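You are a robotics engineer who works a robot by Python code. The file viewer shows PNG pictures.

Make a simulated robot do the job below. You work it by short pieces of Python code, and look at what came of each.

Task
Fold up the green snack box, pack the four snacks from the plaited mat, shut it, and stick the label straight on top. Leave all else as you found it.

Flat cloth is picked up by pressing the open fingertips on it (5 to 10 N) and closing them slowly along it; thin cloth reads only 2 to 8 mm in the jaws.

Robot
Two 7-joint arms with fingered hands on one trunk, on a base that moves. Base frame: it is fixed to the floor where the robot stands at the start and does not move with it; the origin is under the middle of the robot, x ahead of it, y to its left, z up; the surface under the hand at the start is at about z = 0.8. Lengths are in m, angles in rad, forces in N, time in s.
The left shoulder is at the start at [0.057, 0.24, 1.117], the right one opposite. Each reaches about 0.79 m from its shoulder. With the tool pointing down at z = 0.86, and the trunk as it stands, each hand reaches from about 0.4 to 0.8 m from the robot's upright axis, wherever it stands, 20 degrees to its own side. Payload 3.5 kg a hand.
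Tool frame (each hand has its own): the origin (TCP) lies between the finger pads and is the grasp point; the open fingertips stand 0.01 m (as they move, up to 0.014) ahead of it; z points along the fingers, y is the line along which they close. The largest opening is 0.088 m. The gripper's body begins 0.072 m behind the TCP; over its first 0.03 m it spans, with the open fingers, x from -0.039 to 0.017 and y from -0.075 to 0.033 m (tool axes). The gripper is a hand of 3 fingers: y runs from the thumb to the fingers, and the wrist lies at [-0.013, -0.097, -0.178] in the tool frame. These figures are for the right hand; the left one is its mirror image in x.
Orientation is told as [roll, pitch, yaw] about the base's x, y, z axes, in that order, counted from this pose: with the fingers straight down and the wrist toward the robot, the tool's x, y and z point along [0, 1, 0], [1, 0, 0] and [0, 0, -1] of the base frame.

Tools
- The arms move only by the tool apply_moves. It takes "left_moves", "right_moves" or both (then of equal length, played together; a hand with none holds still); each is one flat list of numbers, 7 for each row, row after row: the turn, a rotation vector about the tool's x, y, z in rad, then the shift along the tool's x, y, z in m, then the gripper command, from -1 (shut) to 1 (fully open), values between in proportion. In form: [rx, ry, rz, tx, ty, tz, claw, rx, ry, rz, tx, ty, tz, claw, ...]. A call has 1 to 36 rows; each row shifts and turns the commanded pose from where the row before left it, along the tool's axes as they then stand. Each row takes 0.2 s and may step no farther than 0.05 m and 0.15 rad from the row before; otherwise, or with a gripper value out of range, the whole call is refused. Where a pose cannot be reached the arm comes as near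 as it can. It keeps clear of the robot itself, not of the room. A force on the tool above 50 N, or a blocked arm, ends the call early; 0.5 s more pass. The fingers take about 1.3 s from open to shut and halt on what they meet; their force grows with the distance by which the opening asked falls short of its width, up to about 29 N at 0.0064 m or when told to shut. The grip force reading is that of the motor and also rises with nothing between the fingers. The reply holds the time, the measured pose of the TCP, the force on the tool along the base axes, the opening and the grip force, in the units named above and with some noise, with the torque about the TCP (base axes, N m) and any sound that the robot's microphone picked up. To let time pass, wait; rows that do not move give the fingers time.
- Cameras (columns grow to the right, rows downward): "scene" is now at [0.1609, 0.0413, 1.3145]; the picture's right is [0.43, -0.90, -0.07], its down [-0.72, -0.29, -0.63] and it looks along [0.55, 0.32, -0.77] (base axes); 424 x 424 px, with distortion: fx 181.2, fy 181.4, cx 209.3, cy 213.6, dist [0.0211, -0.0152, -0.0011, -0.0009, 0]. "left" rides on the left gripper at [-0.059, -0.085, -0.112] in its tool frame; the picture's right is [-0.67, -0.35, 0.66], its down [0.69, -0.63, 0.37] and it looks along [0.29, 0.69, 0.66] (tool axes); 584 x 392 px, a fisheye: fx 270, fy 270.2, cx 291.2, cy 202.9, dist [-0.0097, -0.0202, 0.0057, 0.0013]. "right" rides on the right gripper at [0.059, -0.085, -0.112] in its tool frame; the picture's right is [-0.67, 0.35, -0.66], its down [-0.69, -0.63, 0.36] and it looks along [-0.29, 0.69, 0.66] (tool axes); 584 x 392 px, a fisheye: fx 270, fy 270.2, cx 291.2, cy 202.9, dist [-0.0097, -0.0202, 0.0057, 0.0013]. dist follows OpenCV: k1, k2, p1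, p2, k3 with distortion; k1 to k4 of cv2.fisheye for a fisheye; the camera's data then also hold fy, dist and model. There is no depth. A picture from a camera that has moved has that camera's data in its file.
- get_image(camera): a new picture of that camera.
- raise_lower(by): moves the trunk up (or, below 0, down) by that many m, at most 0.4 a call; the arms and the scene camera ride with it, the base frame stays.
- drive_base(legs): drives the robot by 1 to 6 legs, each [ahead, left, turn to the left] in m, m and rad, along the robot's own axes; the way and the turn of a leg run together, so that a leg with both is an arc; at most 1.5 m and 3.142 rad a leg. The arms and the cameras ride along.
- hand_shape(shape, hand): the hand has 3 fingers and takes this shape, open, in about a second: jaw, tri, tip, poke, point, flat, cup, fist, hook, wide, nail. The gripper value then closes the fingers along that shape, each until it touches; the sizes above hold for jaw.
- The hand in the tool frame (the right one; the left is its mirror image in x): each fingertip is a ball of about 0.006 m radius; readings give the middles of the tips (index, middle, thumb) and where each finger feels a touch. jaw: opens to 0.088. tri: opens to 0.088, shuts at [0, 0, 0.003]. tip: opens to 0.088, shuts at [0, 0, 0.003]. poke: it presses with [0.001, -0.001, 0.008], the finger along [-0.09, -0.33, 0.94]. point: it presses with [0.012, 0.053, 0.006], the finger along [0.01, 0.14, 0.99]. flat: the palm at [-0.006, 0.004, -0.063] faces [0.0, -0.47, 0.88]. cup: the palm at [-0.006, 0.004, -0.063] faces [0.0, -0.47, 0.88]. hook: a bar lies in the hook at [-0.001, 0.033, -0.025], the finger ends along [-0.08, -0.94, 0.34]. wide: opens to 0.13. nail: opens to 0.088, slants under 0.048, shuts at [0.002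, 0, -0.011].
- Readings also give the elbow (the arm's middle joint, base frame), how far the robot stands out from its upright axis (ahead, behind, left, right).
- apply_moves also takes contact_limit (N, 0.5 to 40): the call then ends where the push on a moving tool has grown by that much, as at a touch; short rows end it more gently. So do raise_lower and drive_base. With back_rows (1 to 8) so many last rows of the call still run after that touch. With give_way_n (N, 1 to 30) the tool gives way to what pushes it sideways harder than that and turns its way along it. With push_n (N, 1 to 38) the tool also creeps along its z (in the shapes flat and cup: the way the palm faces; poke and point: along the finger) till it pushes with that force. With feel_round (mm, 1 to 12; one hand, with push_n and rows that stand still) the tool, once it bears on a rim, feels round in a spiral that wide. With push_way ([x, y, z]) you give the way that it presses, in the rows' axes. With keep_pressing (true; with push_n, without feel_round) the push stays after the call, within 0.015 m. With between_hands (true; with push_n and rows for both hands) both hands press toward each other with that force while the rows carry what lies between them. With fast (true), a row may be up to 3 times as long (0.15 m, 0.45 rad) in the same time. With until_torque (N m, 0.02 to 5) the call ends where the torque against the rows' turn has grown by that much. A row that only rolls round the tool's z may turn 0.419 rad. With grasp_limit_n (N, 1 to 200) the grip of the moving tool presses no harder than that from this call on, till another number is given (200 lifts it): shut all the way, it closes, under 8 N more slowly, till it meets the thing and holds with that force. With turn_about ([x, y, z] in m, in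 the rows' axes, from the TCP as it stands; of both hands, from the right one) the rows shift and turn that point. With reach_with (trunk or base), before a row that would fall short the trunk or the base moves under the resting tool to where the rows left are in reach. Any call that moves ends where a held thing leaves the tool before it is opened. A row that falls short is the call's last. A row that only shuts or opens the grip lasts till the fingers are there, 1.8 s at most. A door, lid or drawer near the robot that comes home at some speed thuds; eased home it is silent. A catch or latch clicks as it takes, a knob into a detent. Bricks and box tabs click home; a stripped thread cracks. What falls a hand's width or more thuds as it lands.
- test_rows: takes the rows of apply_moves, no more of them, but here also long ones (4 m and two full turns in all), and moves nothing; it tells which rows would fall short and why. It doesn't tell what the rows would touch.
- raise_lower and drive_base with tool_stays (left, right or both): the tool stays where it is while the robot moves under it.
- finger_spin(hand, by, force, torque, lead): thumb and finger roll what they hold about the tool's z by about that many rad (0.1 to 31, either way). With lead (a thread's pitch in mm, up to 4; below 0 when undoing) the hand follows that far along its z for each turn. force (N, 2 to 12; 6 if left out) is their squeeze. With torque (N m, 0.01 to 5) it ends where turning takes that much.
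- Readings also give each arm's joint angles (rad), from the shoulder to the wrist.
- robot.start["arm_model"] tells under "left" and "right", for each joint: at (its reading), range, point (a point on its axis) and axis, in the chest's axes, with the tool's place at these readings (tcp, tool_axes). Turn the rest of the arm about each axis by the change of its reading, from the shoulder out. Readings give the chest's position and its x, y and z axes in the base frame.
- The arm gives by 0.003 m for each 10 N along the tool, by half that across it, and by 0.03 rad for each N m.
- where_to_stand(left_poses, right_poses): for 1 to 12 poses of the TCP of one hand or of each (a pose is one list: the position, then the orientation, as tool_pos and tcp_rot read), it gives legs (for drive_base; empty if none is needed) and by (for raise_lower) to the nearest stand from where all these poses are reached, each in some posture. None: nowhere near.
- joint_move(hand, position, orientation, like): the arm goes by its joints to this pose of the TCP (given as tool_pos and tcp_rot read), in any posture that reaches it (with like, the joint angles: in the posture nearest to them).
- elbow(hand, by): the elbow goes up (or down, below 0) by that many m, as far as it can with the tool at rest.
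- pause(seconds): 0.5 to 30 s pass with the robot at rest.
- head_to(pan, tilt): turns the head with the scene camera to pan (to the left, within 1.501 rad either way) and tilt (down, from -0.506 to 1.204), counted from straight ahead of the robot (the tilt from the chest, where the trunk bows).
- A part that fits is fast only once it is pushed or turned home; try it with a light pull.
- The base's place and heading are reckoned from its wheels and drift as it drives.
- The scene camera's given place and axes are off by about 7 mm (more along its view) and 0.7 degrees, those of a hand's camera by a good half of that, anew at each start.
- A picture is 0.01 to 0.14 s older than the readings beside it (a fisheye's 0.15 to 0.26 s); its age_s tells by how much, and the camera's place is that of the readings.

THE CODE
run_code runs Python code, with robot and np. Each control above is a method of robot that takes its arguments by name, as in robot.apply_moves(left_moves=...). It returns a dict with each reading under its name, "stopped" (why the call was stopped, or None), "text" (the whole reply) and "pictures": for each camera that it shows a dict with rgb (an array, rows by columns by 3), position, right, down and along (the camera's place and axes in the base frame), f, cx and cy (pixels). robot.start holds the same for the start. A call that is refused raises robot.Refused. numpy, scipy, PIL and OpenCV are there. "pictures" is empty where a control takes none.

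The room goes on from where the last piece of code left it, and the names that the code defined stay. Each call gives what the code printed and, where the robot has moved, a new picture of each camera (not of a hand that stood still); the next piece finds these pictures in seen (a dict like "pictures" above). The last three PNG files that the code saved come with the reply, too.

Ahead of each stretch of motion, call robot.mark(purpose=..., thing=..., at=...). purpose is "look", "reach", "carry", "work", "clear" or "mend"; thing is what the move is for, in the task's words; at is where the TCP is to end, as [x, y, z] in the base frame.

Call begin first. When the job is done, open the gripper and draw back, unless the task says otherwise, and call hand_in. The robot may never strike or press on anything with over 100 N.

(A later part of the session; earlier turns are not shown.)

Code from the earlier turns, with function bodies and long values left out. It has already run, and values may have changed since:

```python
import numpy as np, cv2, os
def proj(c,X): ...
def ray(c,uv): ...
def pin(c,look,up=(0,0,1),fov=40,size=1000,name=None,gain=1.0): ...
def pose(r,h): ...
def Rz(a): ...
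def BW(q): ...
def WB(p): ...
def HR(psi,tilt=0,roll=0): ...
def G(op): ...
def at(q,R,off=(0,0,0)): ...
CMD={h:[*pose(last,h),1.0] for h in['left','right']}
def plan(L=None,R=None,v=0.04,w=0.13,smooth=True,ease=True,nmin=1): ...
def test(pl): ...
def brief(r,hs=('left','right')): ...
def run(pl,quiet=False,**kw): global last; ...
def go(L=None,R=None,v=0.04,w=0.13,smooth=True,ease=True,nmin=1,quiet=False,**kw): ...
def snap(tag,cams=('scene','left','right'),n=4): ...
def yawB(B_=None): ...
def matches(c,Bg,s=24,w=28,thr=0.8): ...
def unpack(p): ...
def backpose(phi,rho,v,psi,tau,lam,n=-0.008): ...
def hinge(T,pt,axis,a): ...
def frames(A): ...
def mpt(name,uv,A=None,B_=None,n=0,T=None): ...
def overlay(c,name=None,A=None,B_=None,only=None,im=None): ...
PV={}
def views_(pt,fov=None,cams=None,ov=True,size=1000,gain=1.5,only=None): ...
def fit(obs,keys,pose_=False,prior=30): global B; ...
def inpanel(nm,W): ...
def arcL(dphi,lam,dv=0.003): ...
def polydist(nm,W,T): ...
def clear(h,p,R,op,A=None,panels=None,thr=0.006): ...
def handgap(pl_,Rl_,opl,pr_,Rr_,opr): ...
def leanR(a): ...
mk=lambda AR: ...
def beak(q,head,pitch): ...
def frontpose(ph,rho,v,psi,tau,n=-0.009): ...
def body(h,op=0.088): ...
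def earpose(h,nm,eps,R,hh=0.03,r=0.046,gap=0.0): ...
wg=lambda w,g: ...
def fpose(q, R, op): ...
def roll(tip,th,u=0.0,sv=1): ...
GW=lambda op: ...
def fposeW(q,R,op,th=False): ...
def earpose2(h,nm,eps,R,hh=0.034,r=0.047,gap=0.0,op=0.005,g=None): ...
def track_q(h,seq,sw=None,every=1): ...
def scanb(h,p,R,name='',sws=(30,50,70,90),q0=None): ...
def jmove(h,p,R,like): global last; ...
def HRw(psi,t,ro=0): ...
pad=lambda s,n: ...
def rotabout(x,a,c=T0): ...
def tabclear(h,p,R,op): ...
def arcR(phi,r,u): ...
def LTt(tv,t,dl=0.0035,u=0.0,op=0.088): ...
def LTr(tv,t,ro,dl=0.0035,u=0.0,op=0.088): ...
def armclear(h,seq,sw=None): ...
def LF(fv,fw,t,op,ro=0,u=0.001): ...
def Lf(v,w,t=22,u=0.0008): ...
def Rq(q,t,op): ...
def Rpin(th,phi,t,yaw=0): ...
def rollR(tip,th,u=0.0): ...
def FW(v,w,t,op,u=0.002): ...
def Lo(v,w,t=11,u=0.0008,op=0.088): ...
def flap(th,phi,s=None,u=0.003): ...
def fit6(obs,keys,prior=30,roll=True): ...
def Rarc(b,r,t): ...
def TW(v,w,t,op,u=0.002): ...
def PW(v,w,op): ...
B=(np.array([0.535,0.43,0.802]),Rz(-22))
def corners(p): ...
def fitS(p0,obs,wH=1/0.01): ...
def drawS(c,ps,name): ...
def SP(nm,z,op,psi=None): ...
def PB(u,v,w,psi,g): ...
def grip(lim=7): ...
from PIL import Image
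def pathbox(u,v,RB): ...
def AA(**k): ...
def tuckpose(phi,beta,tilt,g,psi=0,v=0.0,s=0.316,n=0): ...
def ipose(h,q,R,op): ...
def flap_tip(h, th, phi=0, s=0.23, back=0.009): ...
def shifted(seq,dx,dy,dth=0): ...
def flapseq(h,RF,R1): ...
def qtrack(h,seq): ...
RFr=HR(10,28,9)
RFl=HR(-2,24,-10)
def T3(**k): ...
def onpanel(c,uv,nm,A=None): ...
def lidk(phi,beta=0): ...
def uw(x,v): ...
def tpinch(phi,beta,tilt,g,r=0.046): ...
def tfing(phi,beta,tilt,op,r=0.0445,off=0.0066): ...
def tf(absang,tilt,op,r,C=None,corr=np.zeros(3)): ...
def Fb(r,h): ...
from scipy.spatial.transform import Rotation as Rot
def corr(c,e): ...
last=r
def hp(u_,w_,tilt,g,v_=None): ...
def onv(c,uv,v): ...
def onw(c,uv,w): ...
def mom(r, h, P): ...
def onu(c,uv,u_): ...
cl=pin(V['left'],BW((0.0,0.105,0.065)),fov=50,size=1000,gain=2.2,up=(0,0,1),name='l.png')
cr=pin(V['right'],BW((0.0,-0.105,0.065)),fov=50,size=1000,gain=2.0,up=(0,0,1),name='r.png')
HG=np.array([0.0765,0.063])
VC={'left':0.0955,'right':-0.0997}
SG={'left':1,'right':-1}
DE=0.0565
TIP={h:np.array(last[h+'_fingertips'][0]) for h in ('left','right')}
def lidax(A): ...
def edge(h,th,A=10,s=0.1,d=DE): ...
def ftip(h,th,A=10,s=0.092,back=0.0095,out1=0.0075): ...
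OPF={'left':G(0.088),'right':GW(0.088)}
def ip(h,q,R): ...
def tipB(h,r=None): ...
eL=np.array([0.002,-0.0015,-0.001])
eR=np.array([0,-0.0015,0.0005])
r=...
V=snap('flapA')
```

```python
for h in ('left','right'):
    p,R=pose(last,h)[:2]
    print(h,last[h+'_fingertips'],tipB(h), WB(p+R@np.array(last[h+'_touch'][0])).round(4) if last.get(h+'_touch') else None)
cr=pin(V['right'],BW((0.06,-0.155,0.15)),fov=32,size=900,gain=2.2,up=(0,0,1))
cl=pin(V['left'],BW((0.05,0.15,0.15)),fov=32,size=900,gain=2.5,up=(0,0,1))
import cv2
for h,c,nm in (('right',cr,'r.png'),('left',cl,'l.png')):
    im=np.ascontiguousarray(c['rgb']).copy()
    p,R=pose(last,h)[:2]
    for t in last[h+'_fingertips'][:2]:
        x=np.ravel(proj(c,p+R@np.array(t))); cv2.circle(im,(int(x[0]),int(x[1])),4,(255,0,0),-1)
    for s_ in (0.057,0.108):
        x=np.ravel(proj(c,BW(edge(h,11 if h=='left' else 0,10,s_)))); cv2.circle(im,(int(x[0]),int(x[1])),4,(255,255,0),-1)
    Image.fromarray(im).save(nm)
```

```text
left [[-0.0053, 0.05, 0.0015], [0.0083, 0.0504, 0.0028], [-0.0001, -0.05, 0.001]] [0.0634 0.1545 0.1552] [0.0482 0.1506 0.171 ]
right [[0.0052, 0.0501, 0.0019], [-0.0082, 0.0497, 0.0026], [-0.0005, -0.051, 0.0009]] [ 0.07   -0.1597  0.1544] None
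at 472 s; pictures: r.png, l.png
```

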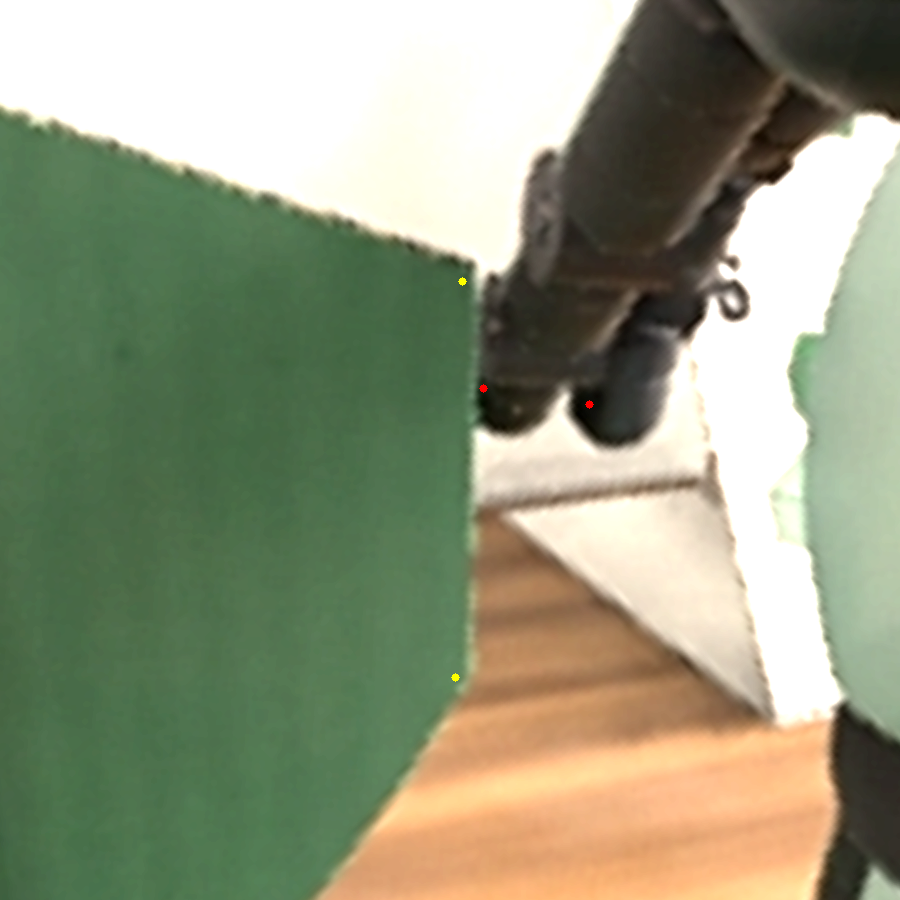

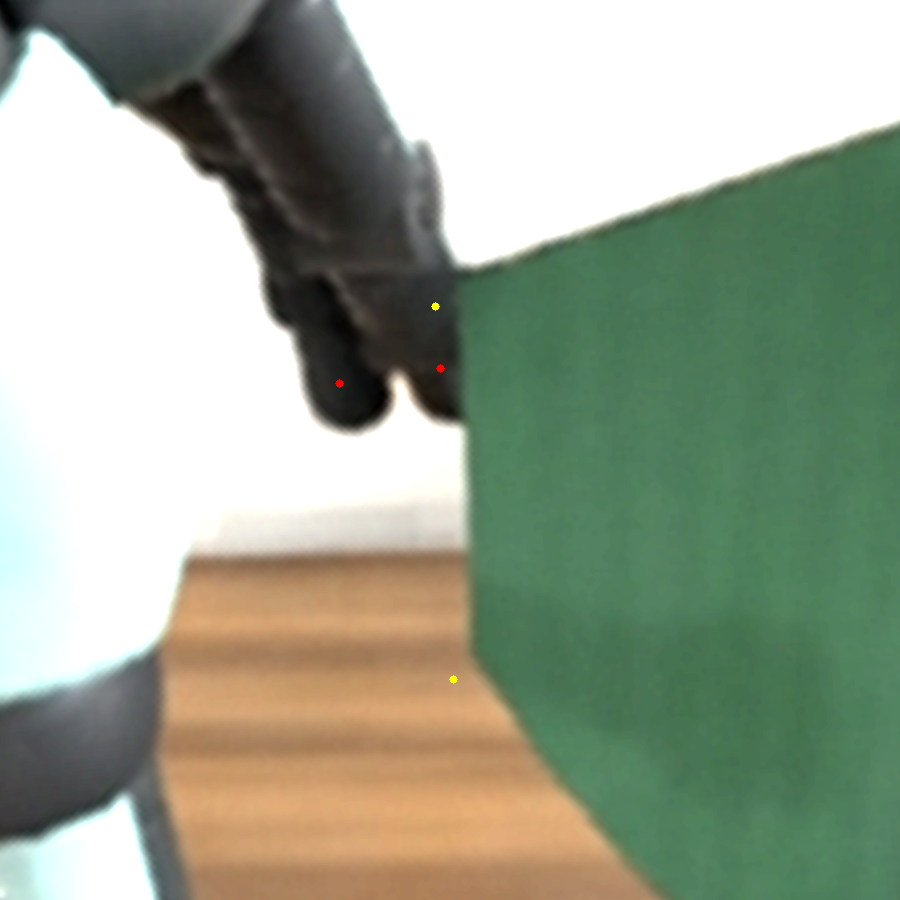

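```python
TIP['left']=np.array([-0.0053,0.05,0.0015])
def shiftB(h,d):
    p,R,g=CMD[h]; return (p+B[1]@np.array(d),R,g)
robot.mark(purpose='work',thing='left side flap of the lid of the green snack box',at=list(map(float,ip('left',ftip('left',103),RFl)[0])))
L1=shiftB('left',(-0.002,0.0,-0.008)); R1=shiftB('right',(0.001,0.001,-0.006))
L2=shiftB('left',(-0.002,-0.004,-0.008)); R2=shiftB('right',(0.001,0.006,-0.006))
pl=plan(L=[L1],R=[R1],v=0.004,ease=False)
pl['left']+=[(L1[0]+(L2[0]-L1[0])*t,L1[1],L1[2]) for t in (0.25,0.5,0.75,1)]
pl['right']+=[(R1[0]+(R2[0]-R1[0])*t,R1[1],R1[2]) for t in (0.25,0.5,0.75,1)]
r=run(pl,contact_limit=9)
def st(r=None):
    r=last if r is None else r
    for h in ('left','right'):
        p,R=pose(r,h)[:2]
        print(h,'tip',tipB(h,r),'tool',r[h+'_fingertips'][0],'F',Fb(r,h),'touch',[None if t is None else WB(p+R@np.array(t)).round(4).tolist() for t in (r.get(h+'_touch') or [])])
    if r.get('heard'): print('HEARD',r['heard'])
st()
```

```text
t 474.3 stopped: None {}
  left tcpB [0.0148 0.1537 0.1283] err [-0.8  1.4  0.8] 0.004 F [-0.4  3.7 -0.8] open 0.0882 0.0 elbow [0.2799, 0.8457, 1.0406]
    tipsB [[0.0613, 0.1514, 0.1477], [0.0623, 0.1635, 0.1446], [-0.0305, 0.1513, 0.1073]] q [1.1, 0.942, -0.855, 1.6, 1.098, -0.705, 0.794]
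  right tcpB [ 0.0282 -0.1647  0.127 ] err [ 1.3 -0.6 -0.4] 0.006 F [-0.5 -4.1 -0.1] open 0.0873 0.0 elbow [0.2644, 0.0065, 0.9827]
    tipsB [[0.072, -0.1571, 0.1489], [0.0747, -0.1684, 0.1463], [-0.0164, -0.1689, 0.1026]] q [0.922, 0.853, -0.876, 2.232, 0.695, -2.042, 2.222]
   > left_touch: [[-0.0098, 0.0417, -0.0163], -, -]
   > right_touch: [[0.0106, 0.0394, -0.0165], -, -]
   > left joints allow a turn about the tool's z of: [0.175, -2.443]
   > right joints allow a turn about the tool's z of: [1.396, -1.571]
left tip [0.0613 0.1514 0.1477] tool [-0.0042, 0.0502, 0.0017] F [-0.35  3.68 -0.8 ] touch [[0.0461, 0.1487, 0.1614], None, None]
right tip [ 0.072  -0.1571  0.1489] tool [0.0036, 0.0494, 0.0017] F [-0.47 -4.05 -0.1 ] touch [[0.0541, -0.155, 0.1612], None, None]
at 474 s; pictures: scene, right, left
```

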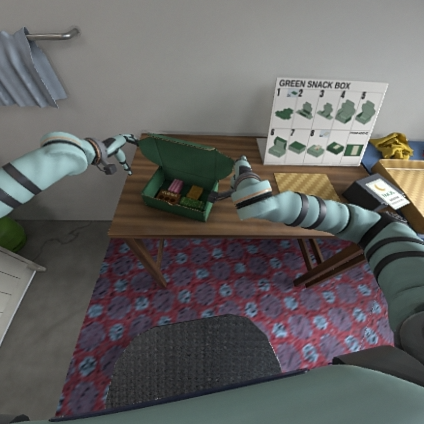

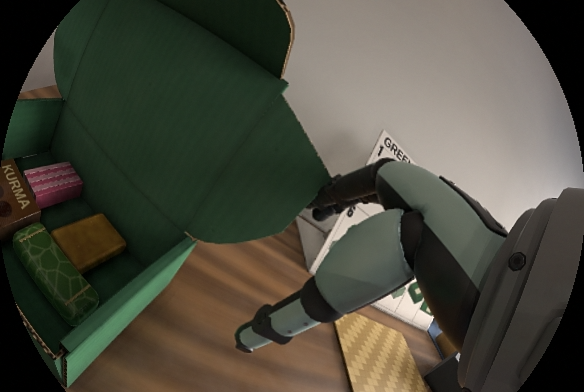

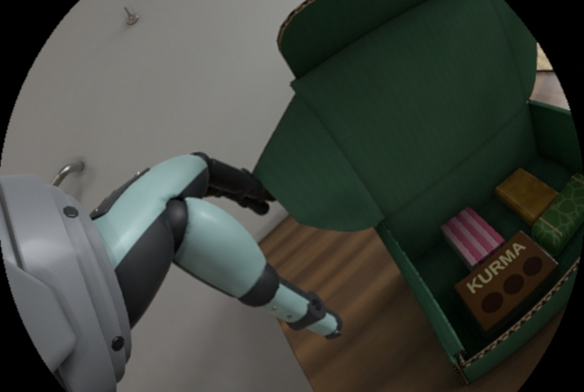

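```python
L0=CMD['left']
def dL(th,th0=13.5):
    ex=np.interp(th,[13.5,20,35,60,103],[0,0.002,0.0025,0.0005,0])
    return ftip('left',th,back=0.0155,out1=0.003)-ftip('left',th0,back=0.0155,out1=0.003)-np.array([0,ex,0])
def Lp(th): return (L0[0]+B[1]@dL(th),L0[1],L0[2])
r=run({'left':[Lp(t) for t in (16,20,25,31,38,45,52,57,60)]},quiet=True)
st()
V=snap('flapB')
views_(BW((0.03,0,0.13)),fov={'scene':45,'left':100,'right':100},ov=False,gain=1.6)
```

```text
left tip [0.0239 0.1221 0.1383] tool [-0.0047, 0.0463, 0.0032] F [-0.24  1.98  0.1 ] touch [[0.0123, 0.1182, 0.1559], None, None]
right tip [ 0.0724 -0.1562  0.1497] tool [0.0054, 0.0507, 0.0022] F [ 0.48 -1.54 -1.3 ] touch [[0.0543, -0.155, 0.1634], None, None]
at 478 s; pictures: scene, left, v_scene.png, v_left.png, v_right.png
```

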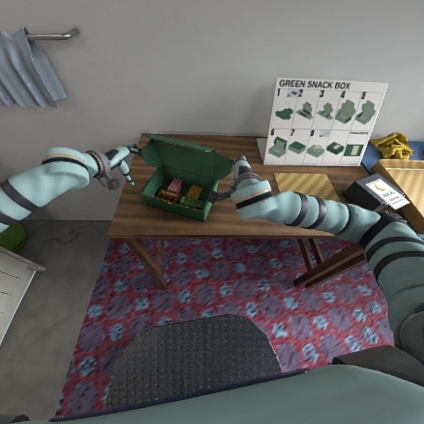

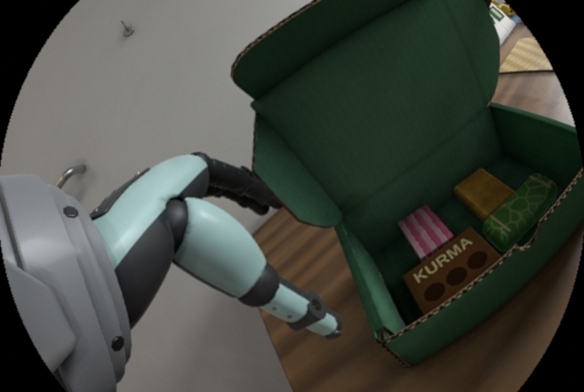

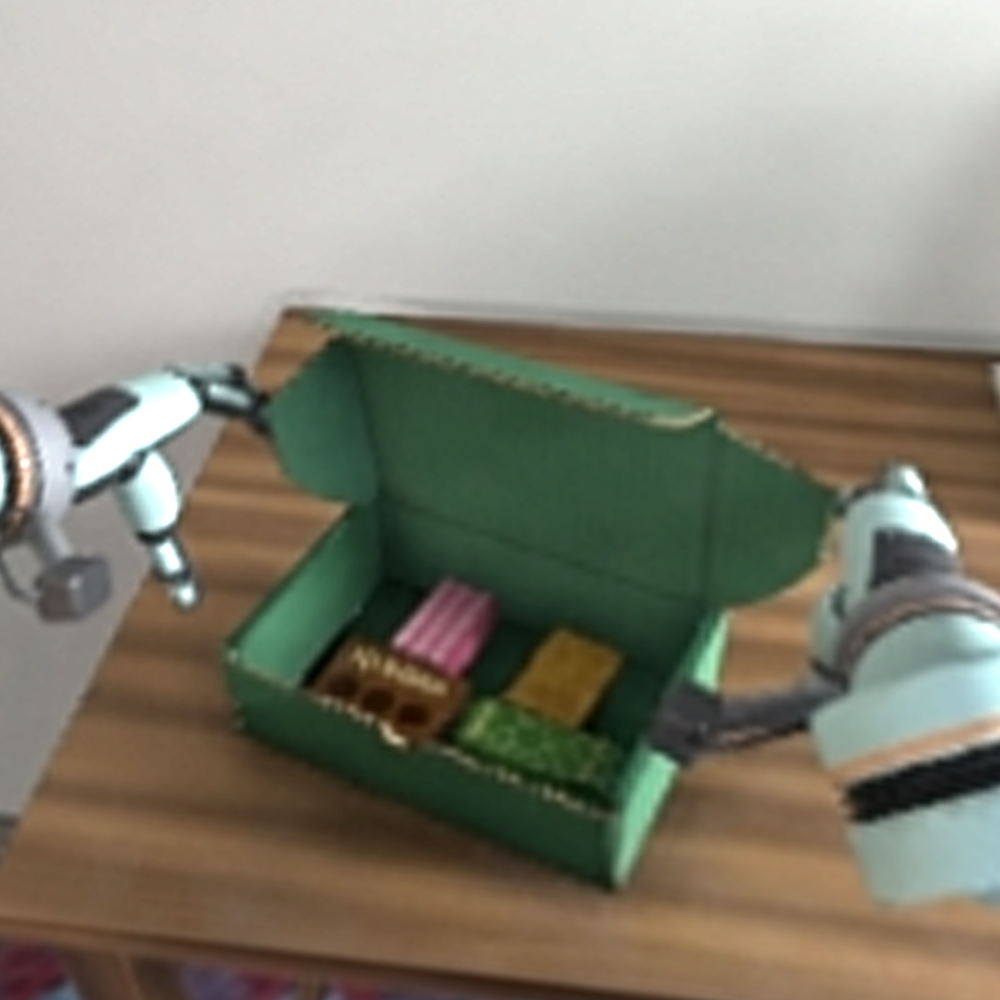

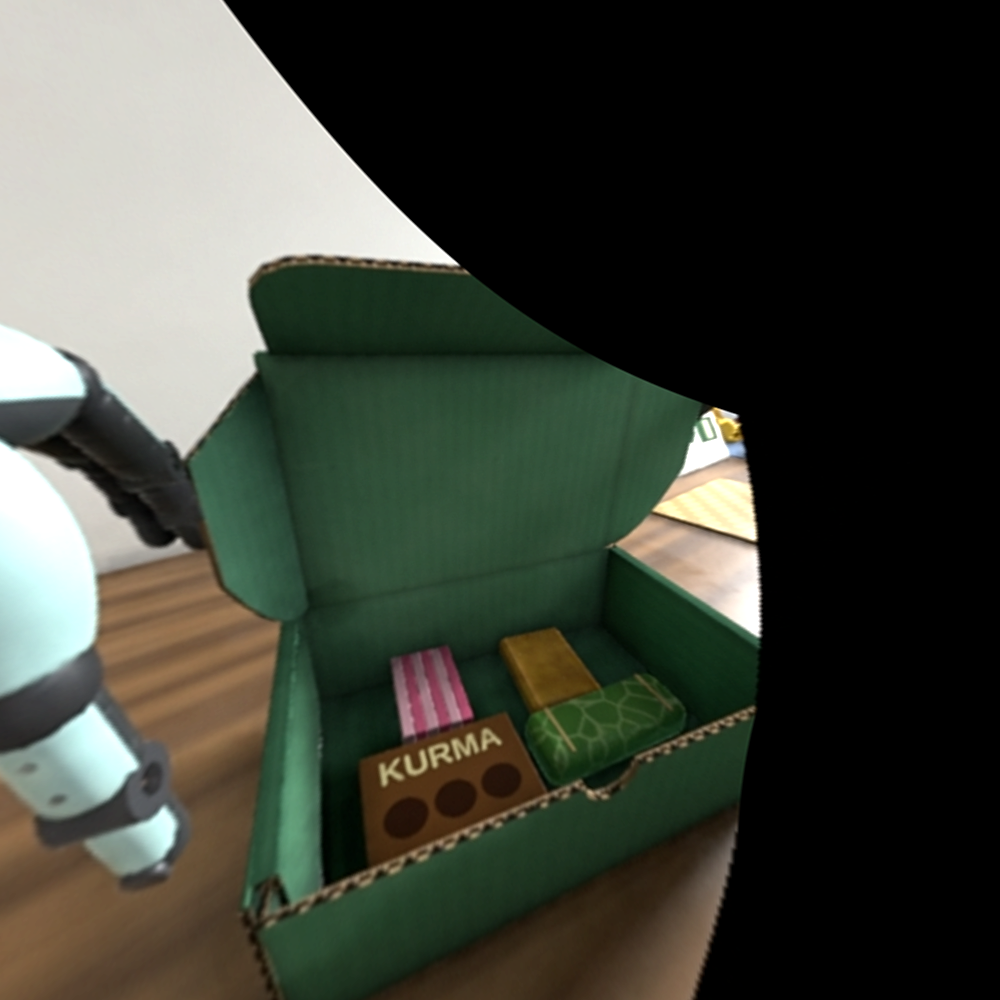

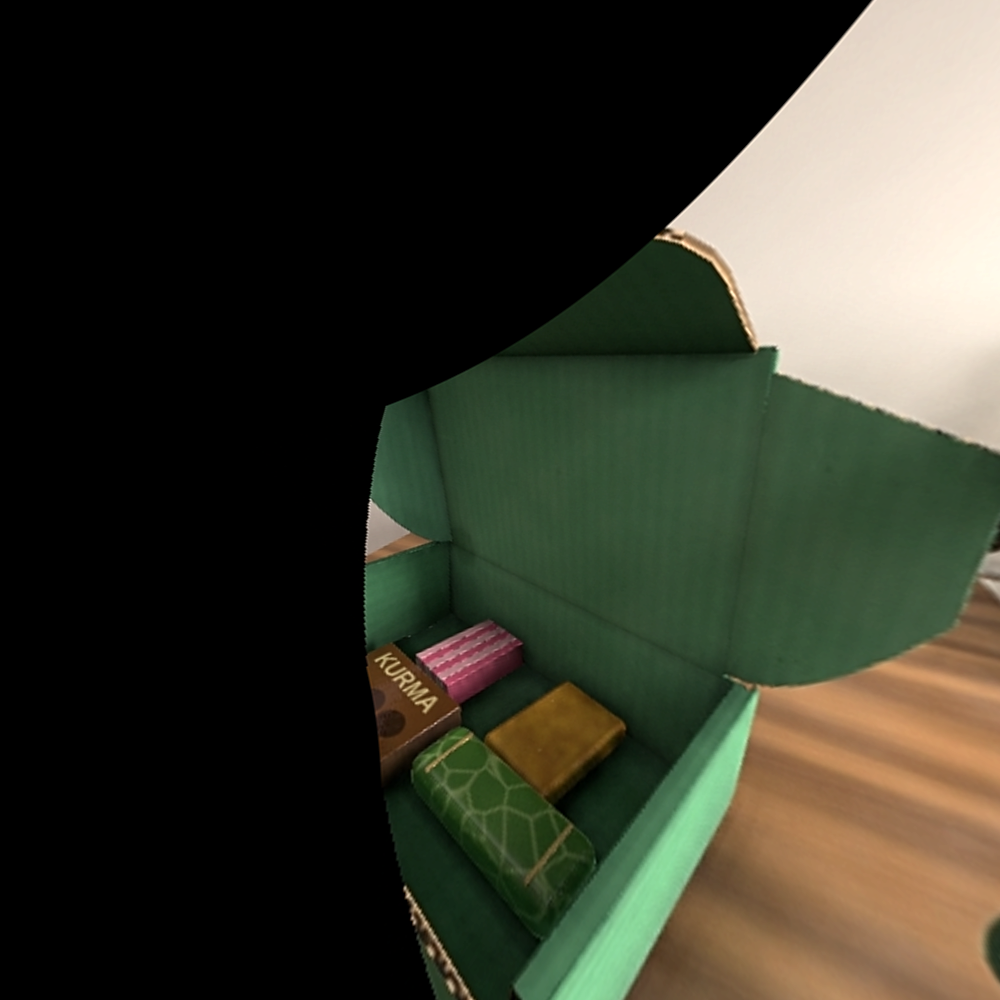

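```python
cl=pin(V['left'],BW((-0.01,0.09,0.07)),fov=60,size=1000,gain=2.2,up=(0,0,1),name='l.png')
print('R cam: lid TR',onw(PV['right'],(777,348),0.197),'rim inner front',onw(PV['right'],(514,984),0.065),'rim outer rear',onw(PV['right'],(759,690),0.065), 'hingeR',onw(PV['right'],(724,677),0.062),'hingeL',onw(PV['right'],(450,541),0.062))
print('L cam: rim inner front',onw(PV['left'],(276,876),0.065),'outer front',onw(PV['left'],(243,908),0.065),'hingeL',onw(PV['left'],(308,606),0.062),'hingeR',onw(PV['left'],(611,545),0.062),'front',onw(PV['left'],(272,920),0.062),onw(PV['left'],(750,711),0.062))
print('TL',T3(left=(256,352),scene=(352,322)),'TR',T3(right=(777,348),scene=(718,415)))
```

```text
R cam: lid TR [ 0.0311 -0.1041  0.197 ] rim inner front [-0.066  -0.1005  0.065 ] rim outer rear [ 0.0681 -0.1129  0.065 ] hingeR [ 0.0699 -0.0992  0.062 ] hingeL [0.0769 0.1016 0.062 ]
L cam: rim inner front [-0.0568  0.1056  0.065 ] outer front [-0.0611  0.113   0.065 ] hingeL [0.0844 0.096  0.062 ] hingeR [ 0.0785 -0.1134  0.062 ] front [-0.065   0.1067  0.062 ] [-0.0699 -0.0661  0.062 ]
TL (array([0.0537, 0.0935, 0.1969]), array([10.746 ,  7.4465])) TR (array([ 0.0496, -0.0982,  0.1975]), array([5.7203, 3.4533]))
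at 478 s; pictures: l.png
```

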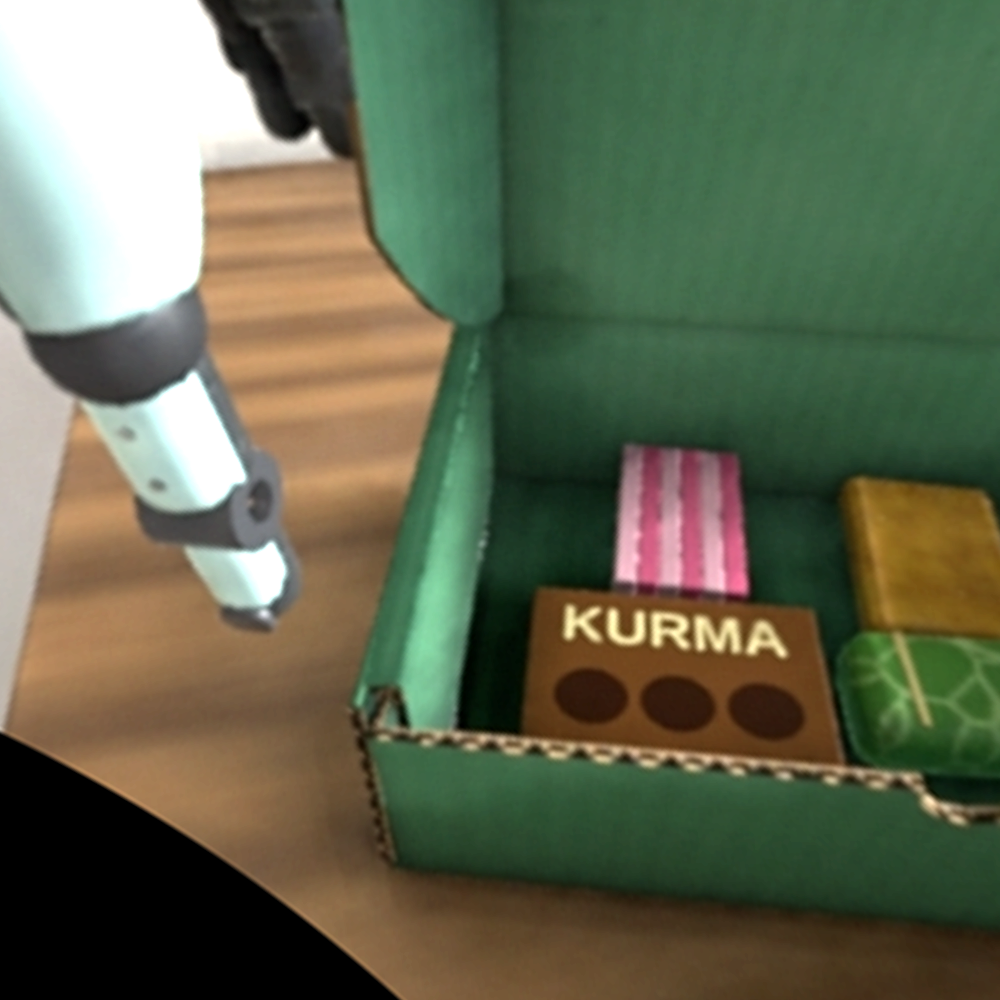

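```python
def moveB(du,dv,dyaw):
    global B
    B=(BW((du,dv,0)),B[1]@Rz(dyaw))
moveB(0.0041,0.0014,-1.5)
print(B[0],yawB())
from scipy.optimize import least_squares
st()
TIP['left']=np.array([-0.005,0.0475,0.0025]); THL=np.array([0,-0.05,0.001])
def solveL(idx,th_v,th_w,roll):
    def f(x):
        d=B[1].T@HR(x[0],x[1],roll)@(THL-TIP['left']); return [idx[1]+d[1]-th_v, idx[2]+d[2]-th_w]
    x=least_squares(f,[-8,40]).x; d=B[1].T@HR(x[0],x[1],roll)@(THL-TIP['left']); return x,np.array(idx)+d
idx=np.array([0.016,0.096,0.137])
for ro in (-6,-10,-14):
    x,t=solveL(idx,0.1045,0.0715,ro); R=HR(x[0],x[1],ro)
    pose_=ip('left',idx,R)
    print(ro,x.round(1),t.round(4),clear('left',pose_[0],R,0.088,A=AA(lid=15,tuck=54,dL=100,dR=0),thr=0.005))
    test(plan(L=[pose_],v=0.01,w=0.05)); track_q('left',plan(L=[pose_],v=0.01,w=0.05)['left'],every=3)
```

```text
[0.5623 0.4296 0.802 ] -25.86872419446611
left tip [0.0166 0.1212 0.1383] tool [-0.0047, 0.0463, 0.0032] F [-0.29  1.97  0.1 ] touch [[0.0051, 0.117, 0.1559], None, None]
right tip [ 0.0724 -0.1558  0.1497] tool [0.0054, 0.0507, 0.0022] F [ 0.52 -1.53 -1.3 ] touch [[0.0543, -0.1551, 0.1634], None, None]
-6 [-8.2 43. ] [-0.0559  0.1045  0.0715] ['idx/dL -2', 'iDIP/dL 1', 'thumb/eFL 2', 'thumb/sL 2', 'thumb/rL -2', 'thumb/iL -0']
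every row is in reach
left fingertips at the last pose, as now bent (base frame): [[0.614, 0.511, 0.933], [0.627, 0.52, 0.939], [0.557, 0.549, 0.873]]
0 [-0.026  0.122  0.12 ] e0.000 [ 0.74  1.25 -0.68  2.11  0.89 -0.7   1.05] wr [0.46 0.65 1.04] elb [0.27 0.86 1.04]
3 [-0.023  0.114  0.114] e0.000 [ 0.6   1.17 -0.6   2.11  0.67 -0.57  1.02] wr [0.45 0.65 1.01] elb [0.25 0.86 1.01]
6 [-0.021  0.105  0.108] e0.000 [ 0.49  1.08 -0.53  2.09  0.47 -0.42  0.95] wr [0.44 0.65 0.98] elb [0.23 0.85 0.98]
8 [-0.02   0.103  0.106] e0.000 [ 0.46  1.05 -0.52  2.08  0.42 -0.37  0.92] wr [0.44 0.65 0.97] elb [0.23 0.85 0.97]
-10 [-11.9  43.2] [-0.0559  0.1045  0.0715] ['idx/dL -2', 'iDIP/dL 2', 'thumb/eFL 2', 'thumb/sL 2', 'thumb/rL -2', 'thumb/iL -0']
every row is in reach
left fingertips at the last pose, as now bent (base frame): [[0.614, 0.511, 0.933], [0.628, 0.519, 0.938], [0.556, 0.548, 0.873]]
0 [-0.026  0.123  0.121] e0.000 [ 0.74  1.25 -0.68  2.11  0.9  -0.69  1.04] wr [0.46 0.65 1.04] elb [0.27 0.86 1.04]
3 [-0.024  0.115  0.115] e0.000 [ 0.63  1.21 -0.63  2.09  0.75 -0.52  0.98] wr [0.46 0.66 1.01] elb [0.25 0.86 1.02]
6 [-0.021  0.108  0.109] e0.000 [ 0.54  1.14 -0.59  2.06  0.61 -0.34  0.9 ] wr [0.45 0.67 0.99] elb [0.24 0.86 1.  ]
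9 [-0.02   0.103  0.106] e0.000 [ 0.5   1.1  -0.57  2.03  0.54 -0.23  0.84] wr [0.45 0.67 0.97] elb [0.23 0.85 0.98]
-14 [-15.6  43.7] [-0.0559  0.1045  0.0715] ['idx/dL -2', 'iDIP/dL 4', 'thumb/eFL 2', 'thumb/sL 2', 'thumb/rL -2', 'thumb/iL -0']
every row is in reach
left fingertips at the last pose, as now bent (base frame): [[0.614, 0.511, 0.933], [0.628, 0.518, 0.937], [0.557, 0.548, 0.873]]
0 [-0.026  0.123  0.121] e0.000 [ 0.74  1.25 -0.68  2.1   0.91 -0.69  1.04] wr [0.46 0.66 1.04] elb [0.27 0.87 1.04]
3 [-0.024  0.115  0.115] e0.000 [ 0.65  1.23 -0.65  2.07  0.81 -0.46  0.93] wr [0.46 0.67 1.01] elb [0.25 0.87 1.03]
6 [-0.021  0.108  0.109] e0.000 [ 0.6   1.19 -0.66  2.01  0.72 -0.22  0.82] wr [0.46 0.67 0.98] elb [0.25 0.86 1.01]
9 [-0.019  0.103  0.106] e0.000 [ 0.59  1.18 -0.69  1.97  0.68 -0.07  0.75] wr [0.46 0.68 0.96] elb [0.25 0.86 1.01]
at 478 s; pictures: scene
```

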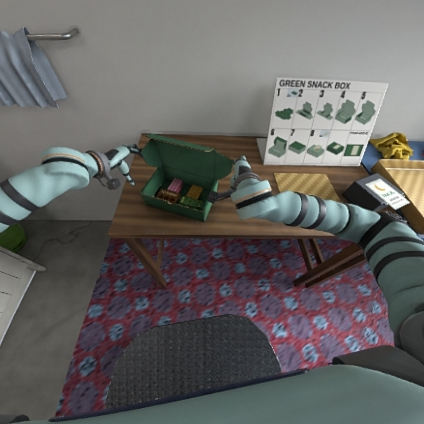

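```python
def errB(h):
    p,R,g=CMD[h]; return WB(p+R@TIP[h])-tipB(h)
eL=errB('left'); print(eL.round(4))
eL=eL*np.array([1,0.7,1])
wl=[ip('left',np.array([0.0148,0.113,0.1378])+eL,HR(-3,28,-9)),ip('left',np.array([0.0146,0.104,0.1372])+eL,HR(-5.5,33,-7.5)),ip('left',np.array([0.0158,0.097,0.137])+eL,HR(-7.2,37.5,-6))]
r=go(L=wl,v=0.005,w=0.045,quiet=True)
st(); brief(r,('left',))
V=snap('flapC')
p,R=pose(last,'left')[:2]; tW=p+R@np.array(last['left_fingertips'][2])
cl=pin(V['left'],BW((-0.02,0.1,0.085)),fov=55,size=1000,gain=2.2,up=(0,0,1))
im=np.ascontiguousarray(cl['rgb']).copy()
for q,col in [(tW,(255,0,0))]+[(BW((u_,v_,0.065)),(255,255,0)) for u_ in (-0.064,-0.03,0.02,0.065) for v_ in (0.1,0.1088)]:
    x=np.ravel(proj(cl,q)); cv2.circle(im,(int(x[0]),int(x[1])),4,col,-1)
Image.fromarray(im).save('l.png')
pin(V['scene'],BW((0.03,0,0.1)),fov=40,size=900,gain=1.6,name='s.png');
```

```text
[ 0.0014 -0.      0.0007]
left tip [0.0132 0.0952 0.1329] tool [-0.0055, 0.0423, 0.0041] F [-1.54  2.03 -0.7 ] touch [[0.0152, 0.0917, 0.1336], None, None]
right tip [ 0.067  -0.1575  0.1457] tool [0.004, 0.0439, 0.0029] F [ 1.64 -1.54  0.9 ] touch [[0.0496, -0.1562, 0.1673], None, None]
t 479.8 stopped: None {}
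  left tcpB [-0.0221  0.1027  0.11  ] err [-1.2 -0.9 -0.4] 0.002 F [-1.5  2.  -0.7] open 0.0846 0.1 elbow [0.2379, 0.8522, 0.9726]
    tipsB [[0.0132, 0.0952, 0.1329], [0.0206, 0.1087, 0.1374], [-0.0613, 0.1043, 0.079]] q [0.819, 0.873, -0.71, 1.813, 0.614, -0.541, 0.866]
   > left_touch: [[-0.0087, 0.0444, 0.0053], -, -]
   > right_touch: [[0.012, 0.0387, -0.0232], -, -]
   > left joints allow a turn about the tool's z of: [5.061, -1.92]
at 480 s; pictures: scene, right, left, l.png, s.png
```

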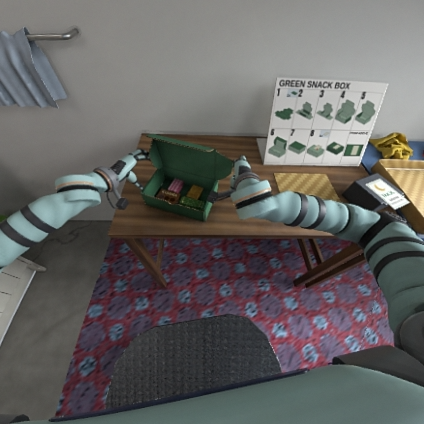

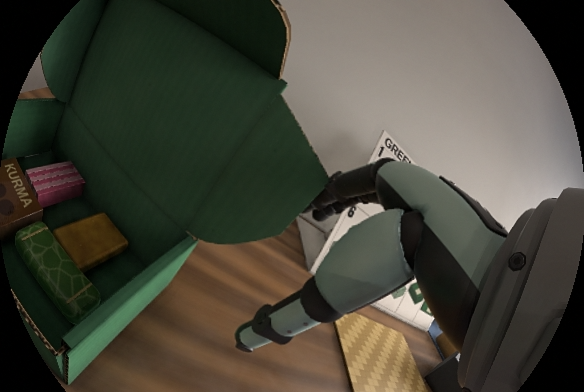

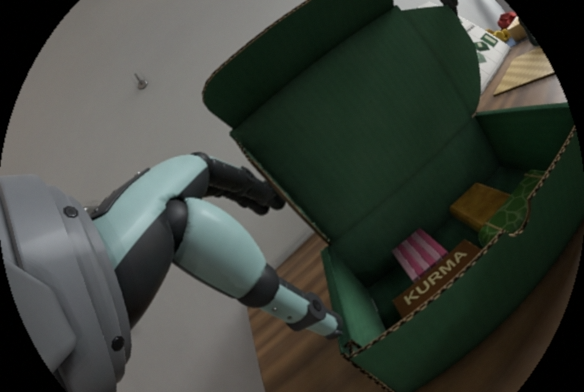

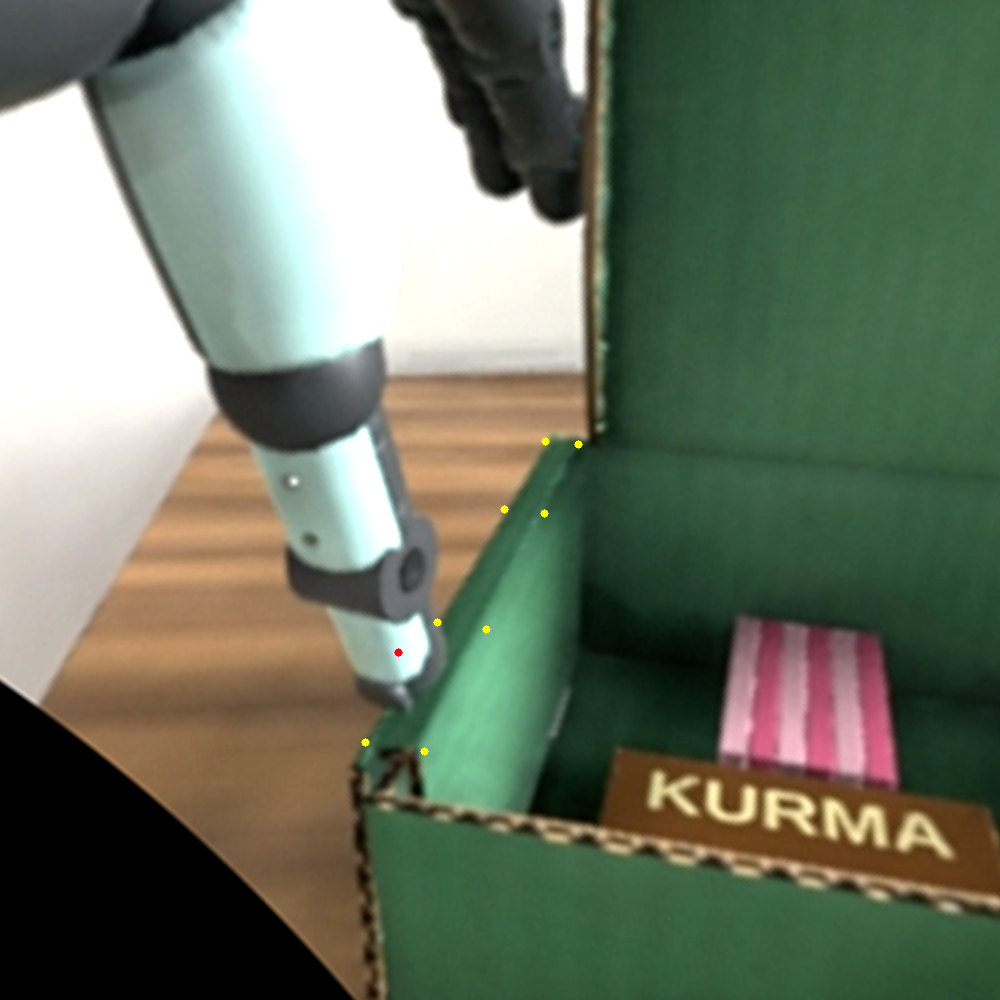

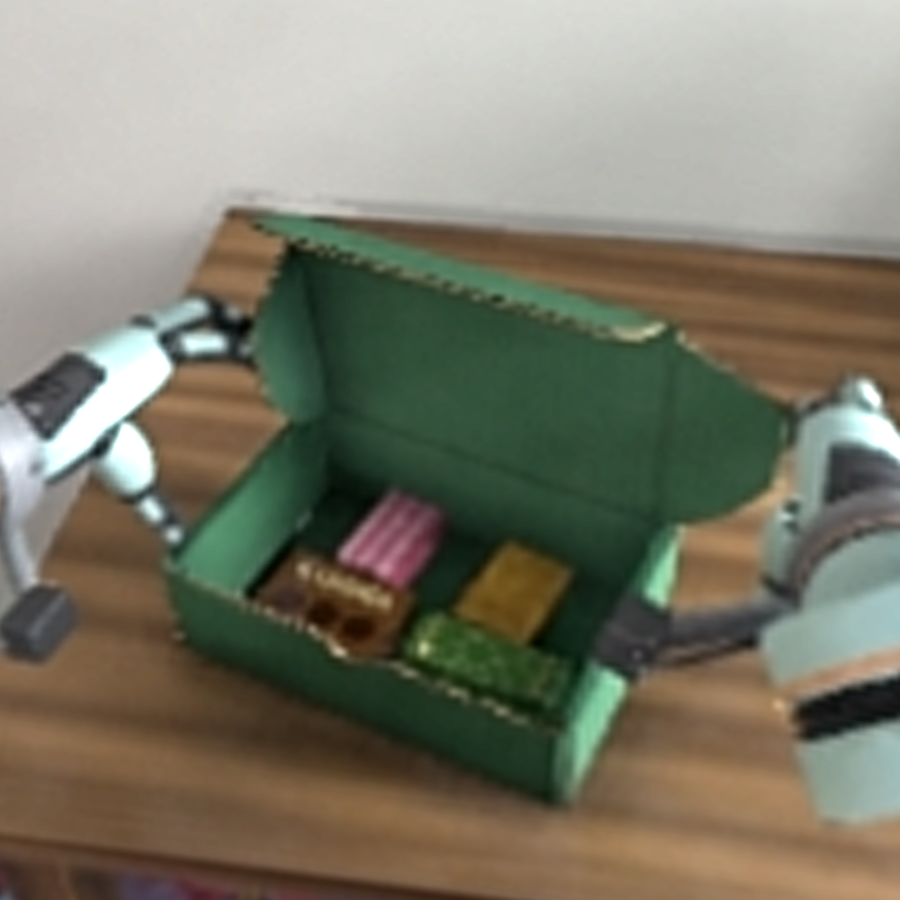

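```python
idxL=np.array([0.0158,0.097,0.137])+eL
robot.mark(purpose='work',thing='green snack box (hold it down by its left rim)',at=list(map(float,ip('left',idxL,HR(-8.8,44,-6))[0])))
seq=[ip('left',idxL,HR(-7.2-0.28*(t-37.5),t,-6)) for t in (39.5,41.5,43,44,45,46,47,48)]
r=run({'left':seq},contact_limit=6)
st()
```

```text
t 481.3 stopped: stopped in row 4 (left hand): the force on the tool changed by as much as was asked; the commanded pose now lies on the row's line, as far along as the tool got {}
  left tcpB [-0.0199  0.1055  0.1085] err [0. 0. 0.] 0.0 F [-1.1  2.1  1.8] open 0.0852 0.1 elbow [0.227, 0.8501, 0.9601]
    tipsB [[0.0125, 0.0978, 0.1335], [0.0206, 0.111, 0.1393], [-0.0564, 0.1074, 0.0743]] q [0.763, 0.845, -0.675, 1.791, 0.525, -0.417, 0.82]
   > left_touch: [[-0.0095, 0.0428, 0.0065], -, [-0.0029, -0.0579, 0.0047]]
   > right_touch: [[0.0116, 0.0363, -0.0205], -, -]
   > left joints allow a turn about the tool's z of: [4.887, -1.571]
   > stopped in row 4 (left hand): the force on the tool changed by as much as was asked; the commanded pose now lies on the row's line, as far along as the tool got
left tip [0.0125 0.0978 0.1335] tool [-0.0053, 0.0411, 0.0042] F [-1.14  2.12  1.8 ] touch [[0.0147, 0.0932, 0.1333], None, [-0.0602, 0.1043, 0.0666]]
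right tip [ 0.0647 -0.1563  0.1433] tool [0.0054, 0.041, 0.004] F [ 0.78 -2.29 -0.5 ] touch [[0.0488, -0.1563, 0.1635], None, None]
at 481 s; pictures: scene, left
```

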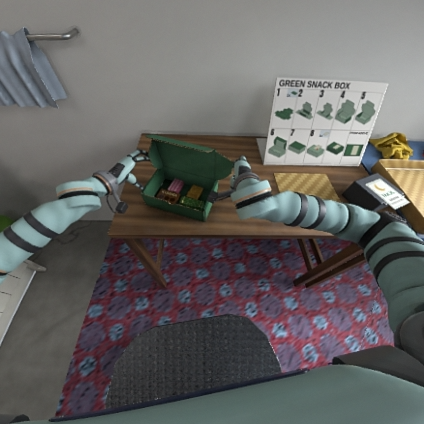

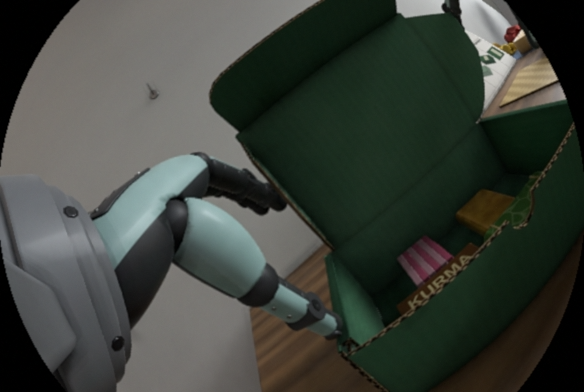

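```python
p,R,g=CMD['left']
iw=p+R@np.array(last['left_fingertips'][0]); 
def rot_about(pose_,c,Rm): return (c+Rm@(pose_[0]-c),Rm@pose_[1],pose_[2])
vax=B[1][:,1]
def Rv(deg): return Rot.from_rotvec(vax*np.radians(deg)).as_matrix()
t0=WB(p+R@THL); q=rot_about(CMD['left'],iw,Rv(-2.0)); print(t0,WB(q[0]+q[1]@THL))
q=(q[0]+B[1]@np.array([0.0005,-0.001,-0.0005]),q[1],q[2])
r=run({'left':[q,q,q]},quiet=True)
st()
V=snap('flapD')
views_(BW((0.03,0,0.13)),fov={'scene':45,'left':100,'right':110},ov=True,gain=1.6,only=['lid','dR','front','rL','rR','back'])
```

```text
[-0.0564  0.1074  0.0743] [-0.0543  0.1074  0.0719]
left tip [0.0086 0.0967 0.1358] tool [-0.005, 0.0399, 0.0044] F [-3.74  2.82  9.04] touch [[0.0119, 0.0914, 0.1368], None, [-0.0612, 0.1021, 0.067]]
right tip [ 0.0626 -0.1568  0.1435] tool [0.0041, 0.0402, 0.0034] F [ 0.71 -2.   -0.52] touch [[0.0478, -0.1564, 0.1654], None, None]
at 482 s; pictures: scene, v_scene.png, v_left.png, v_right.png
```

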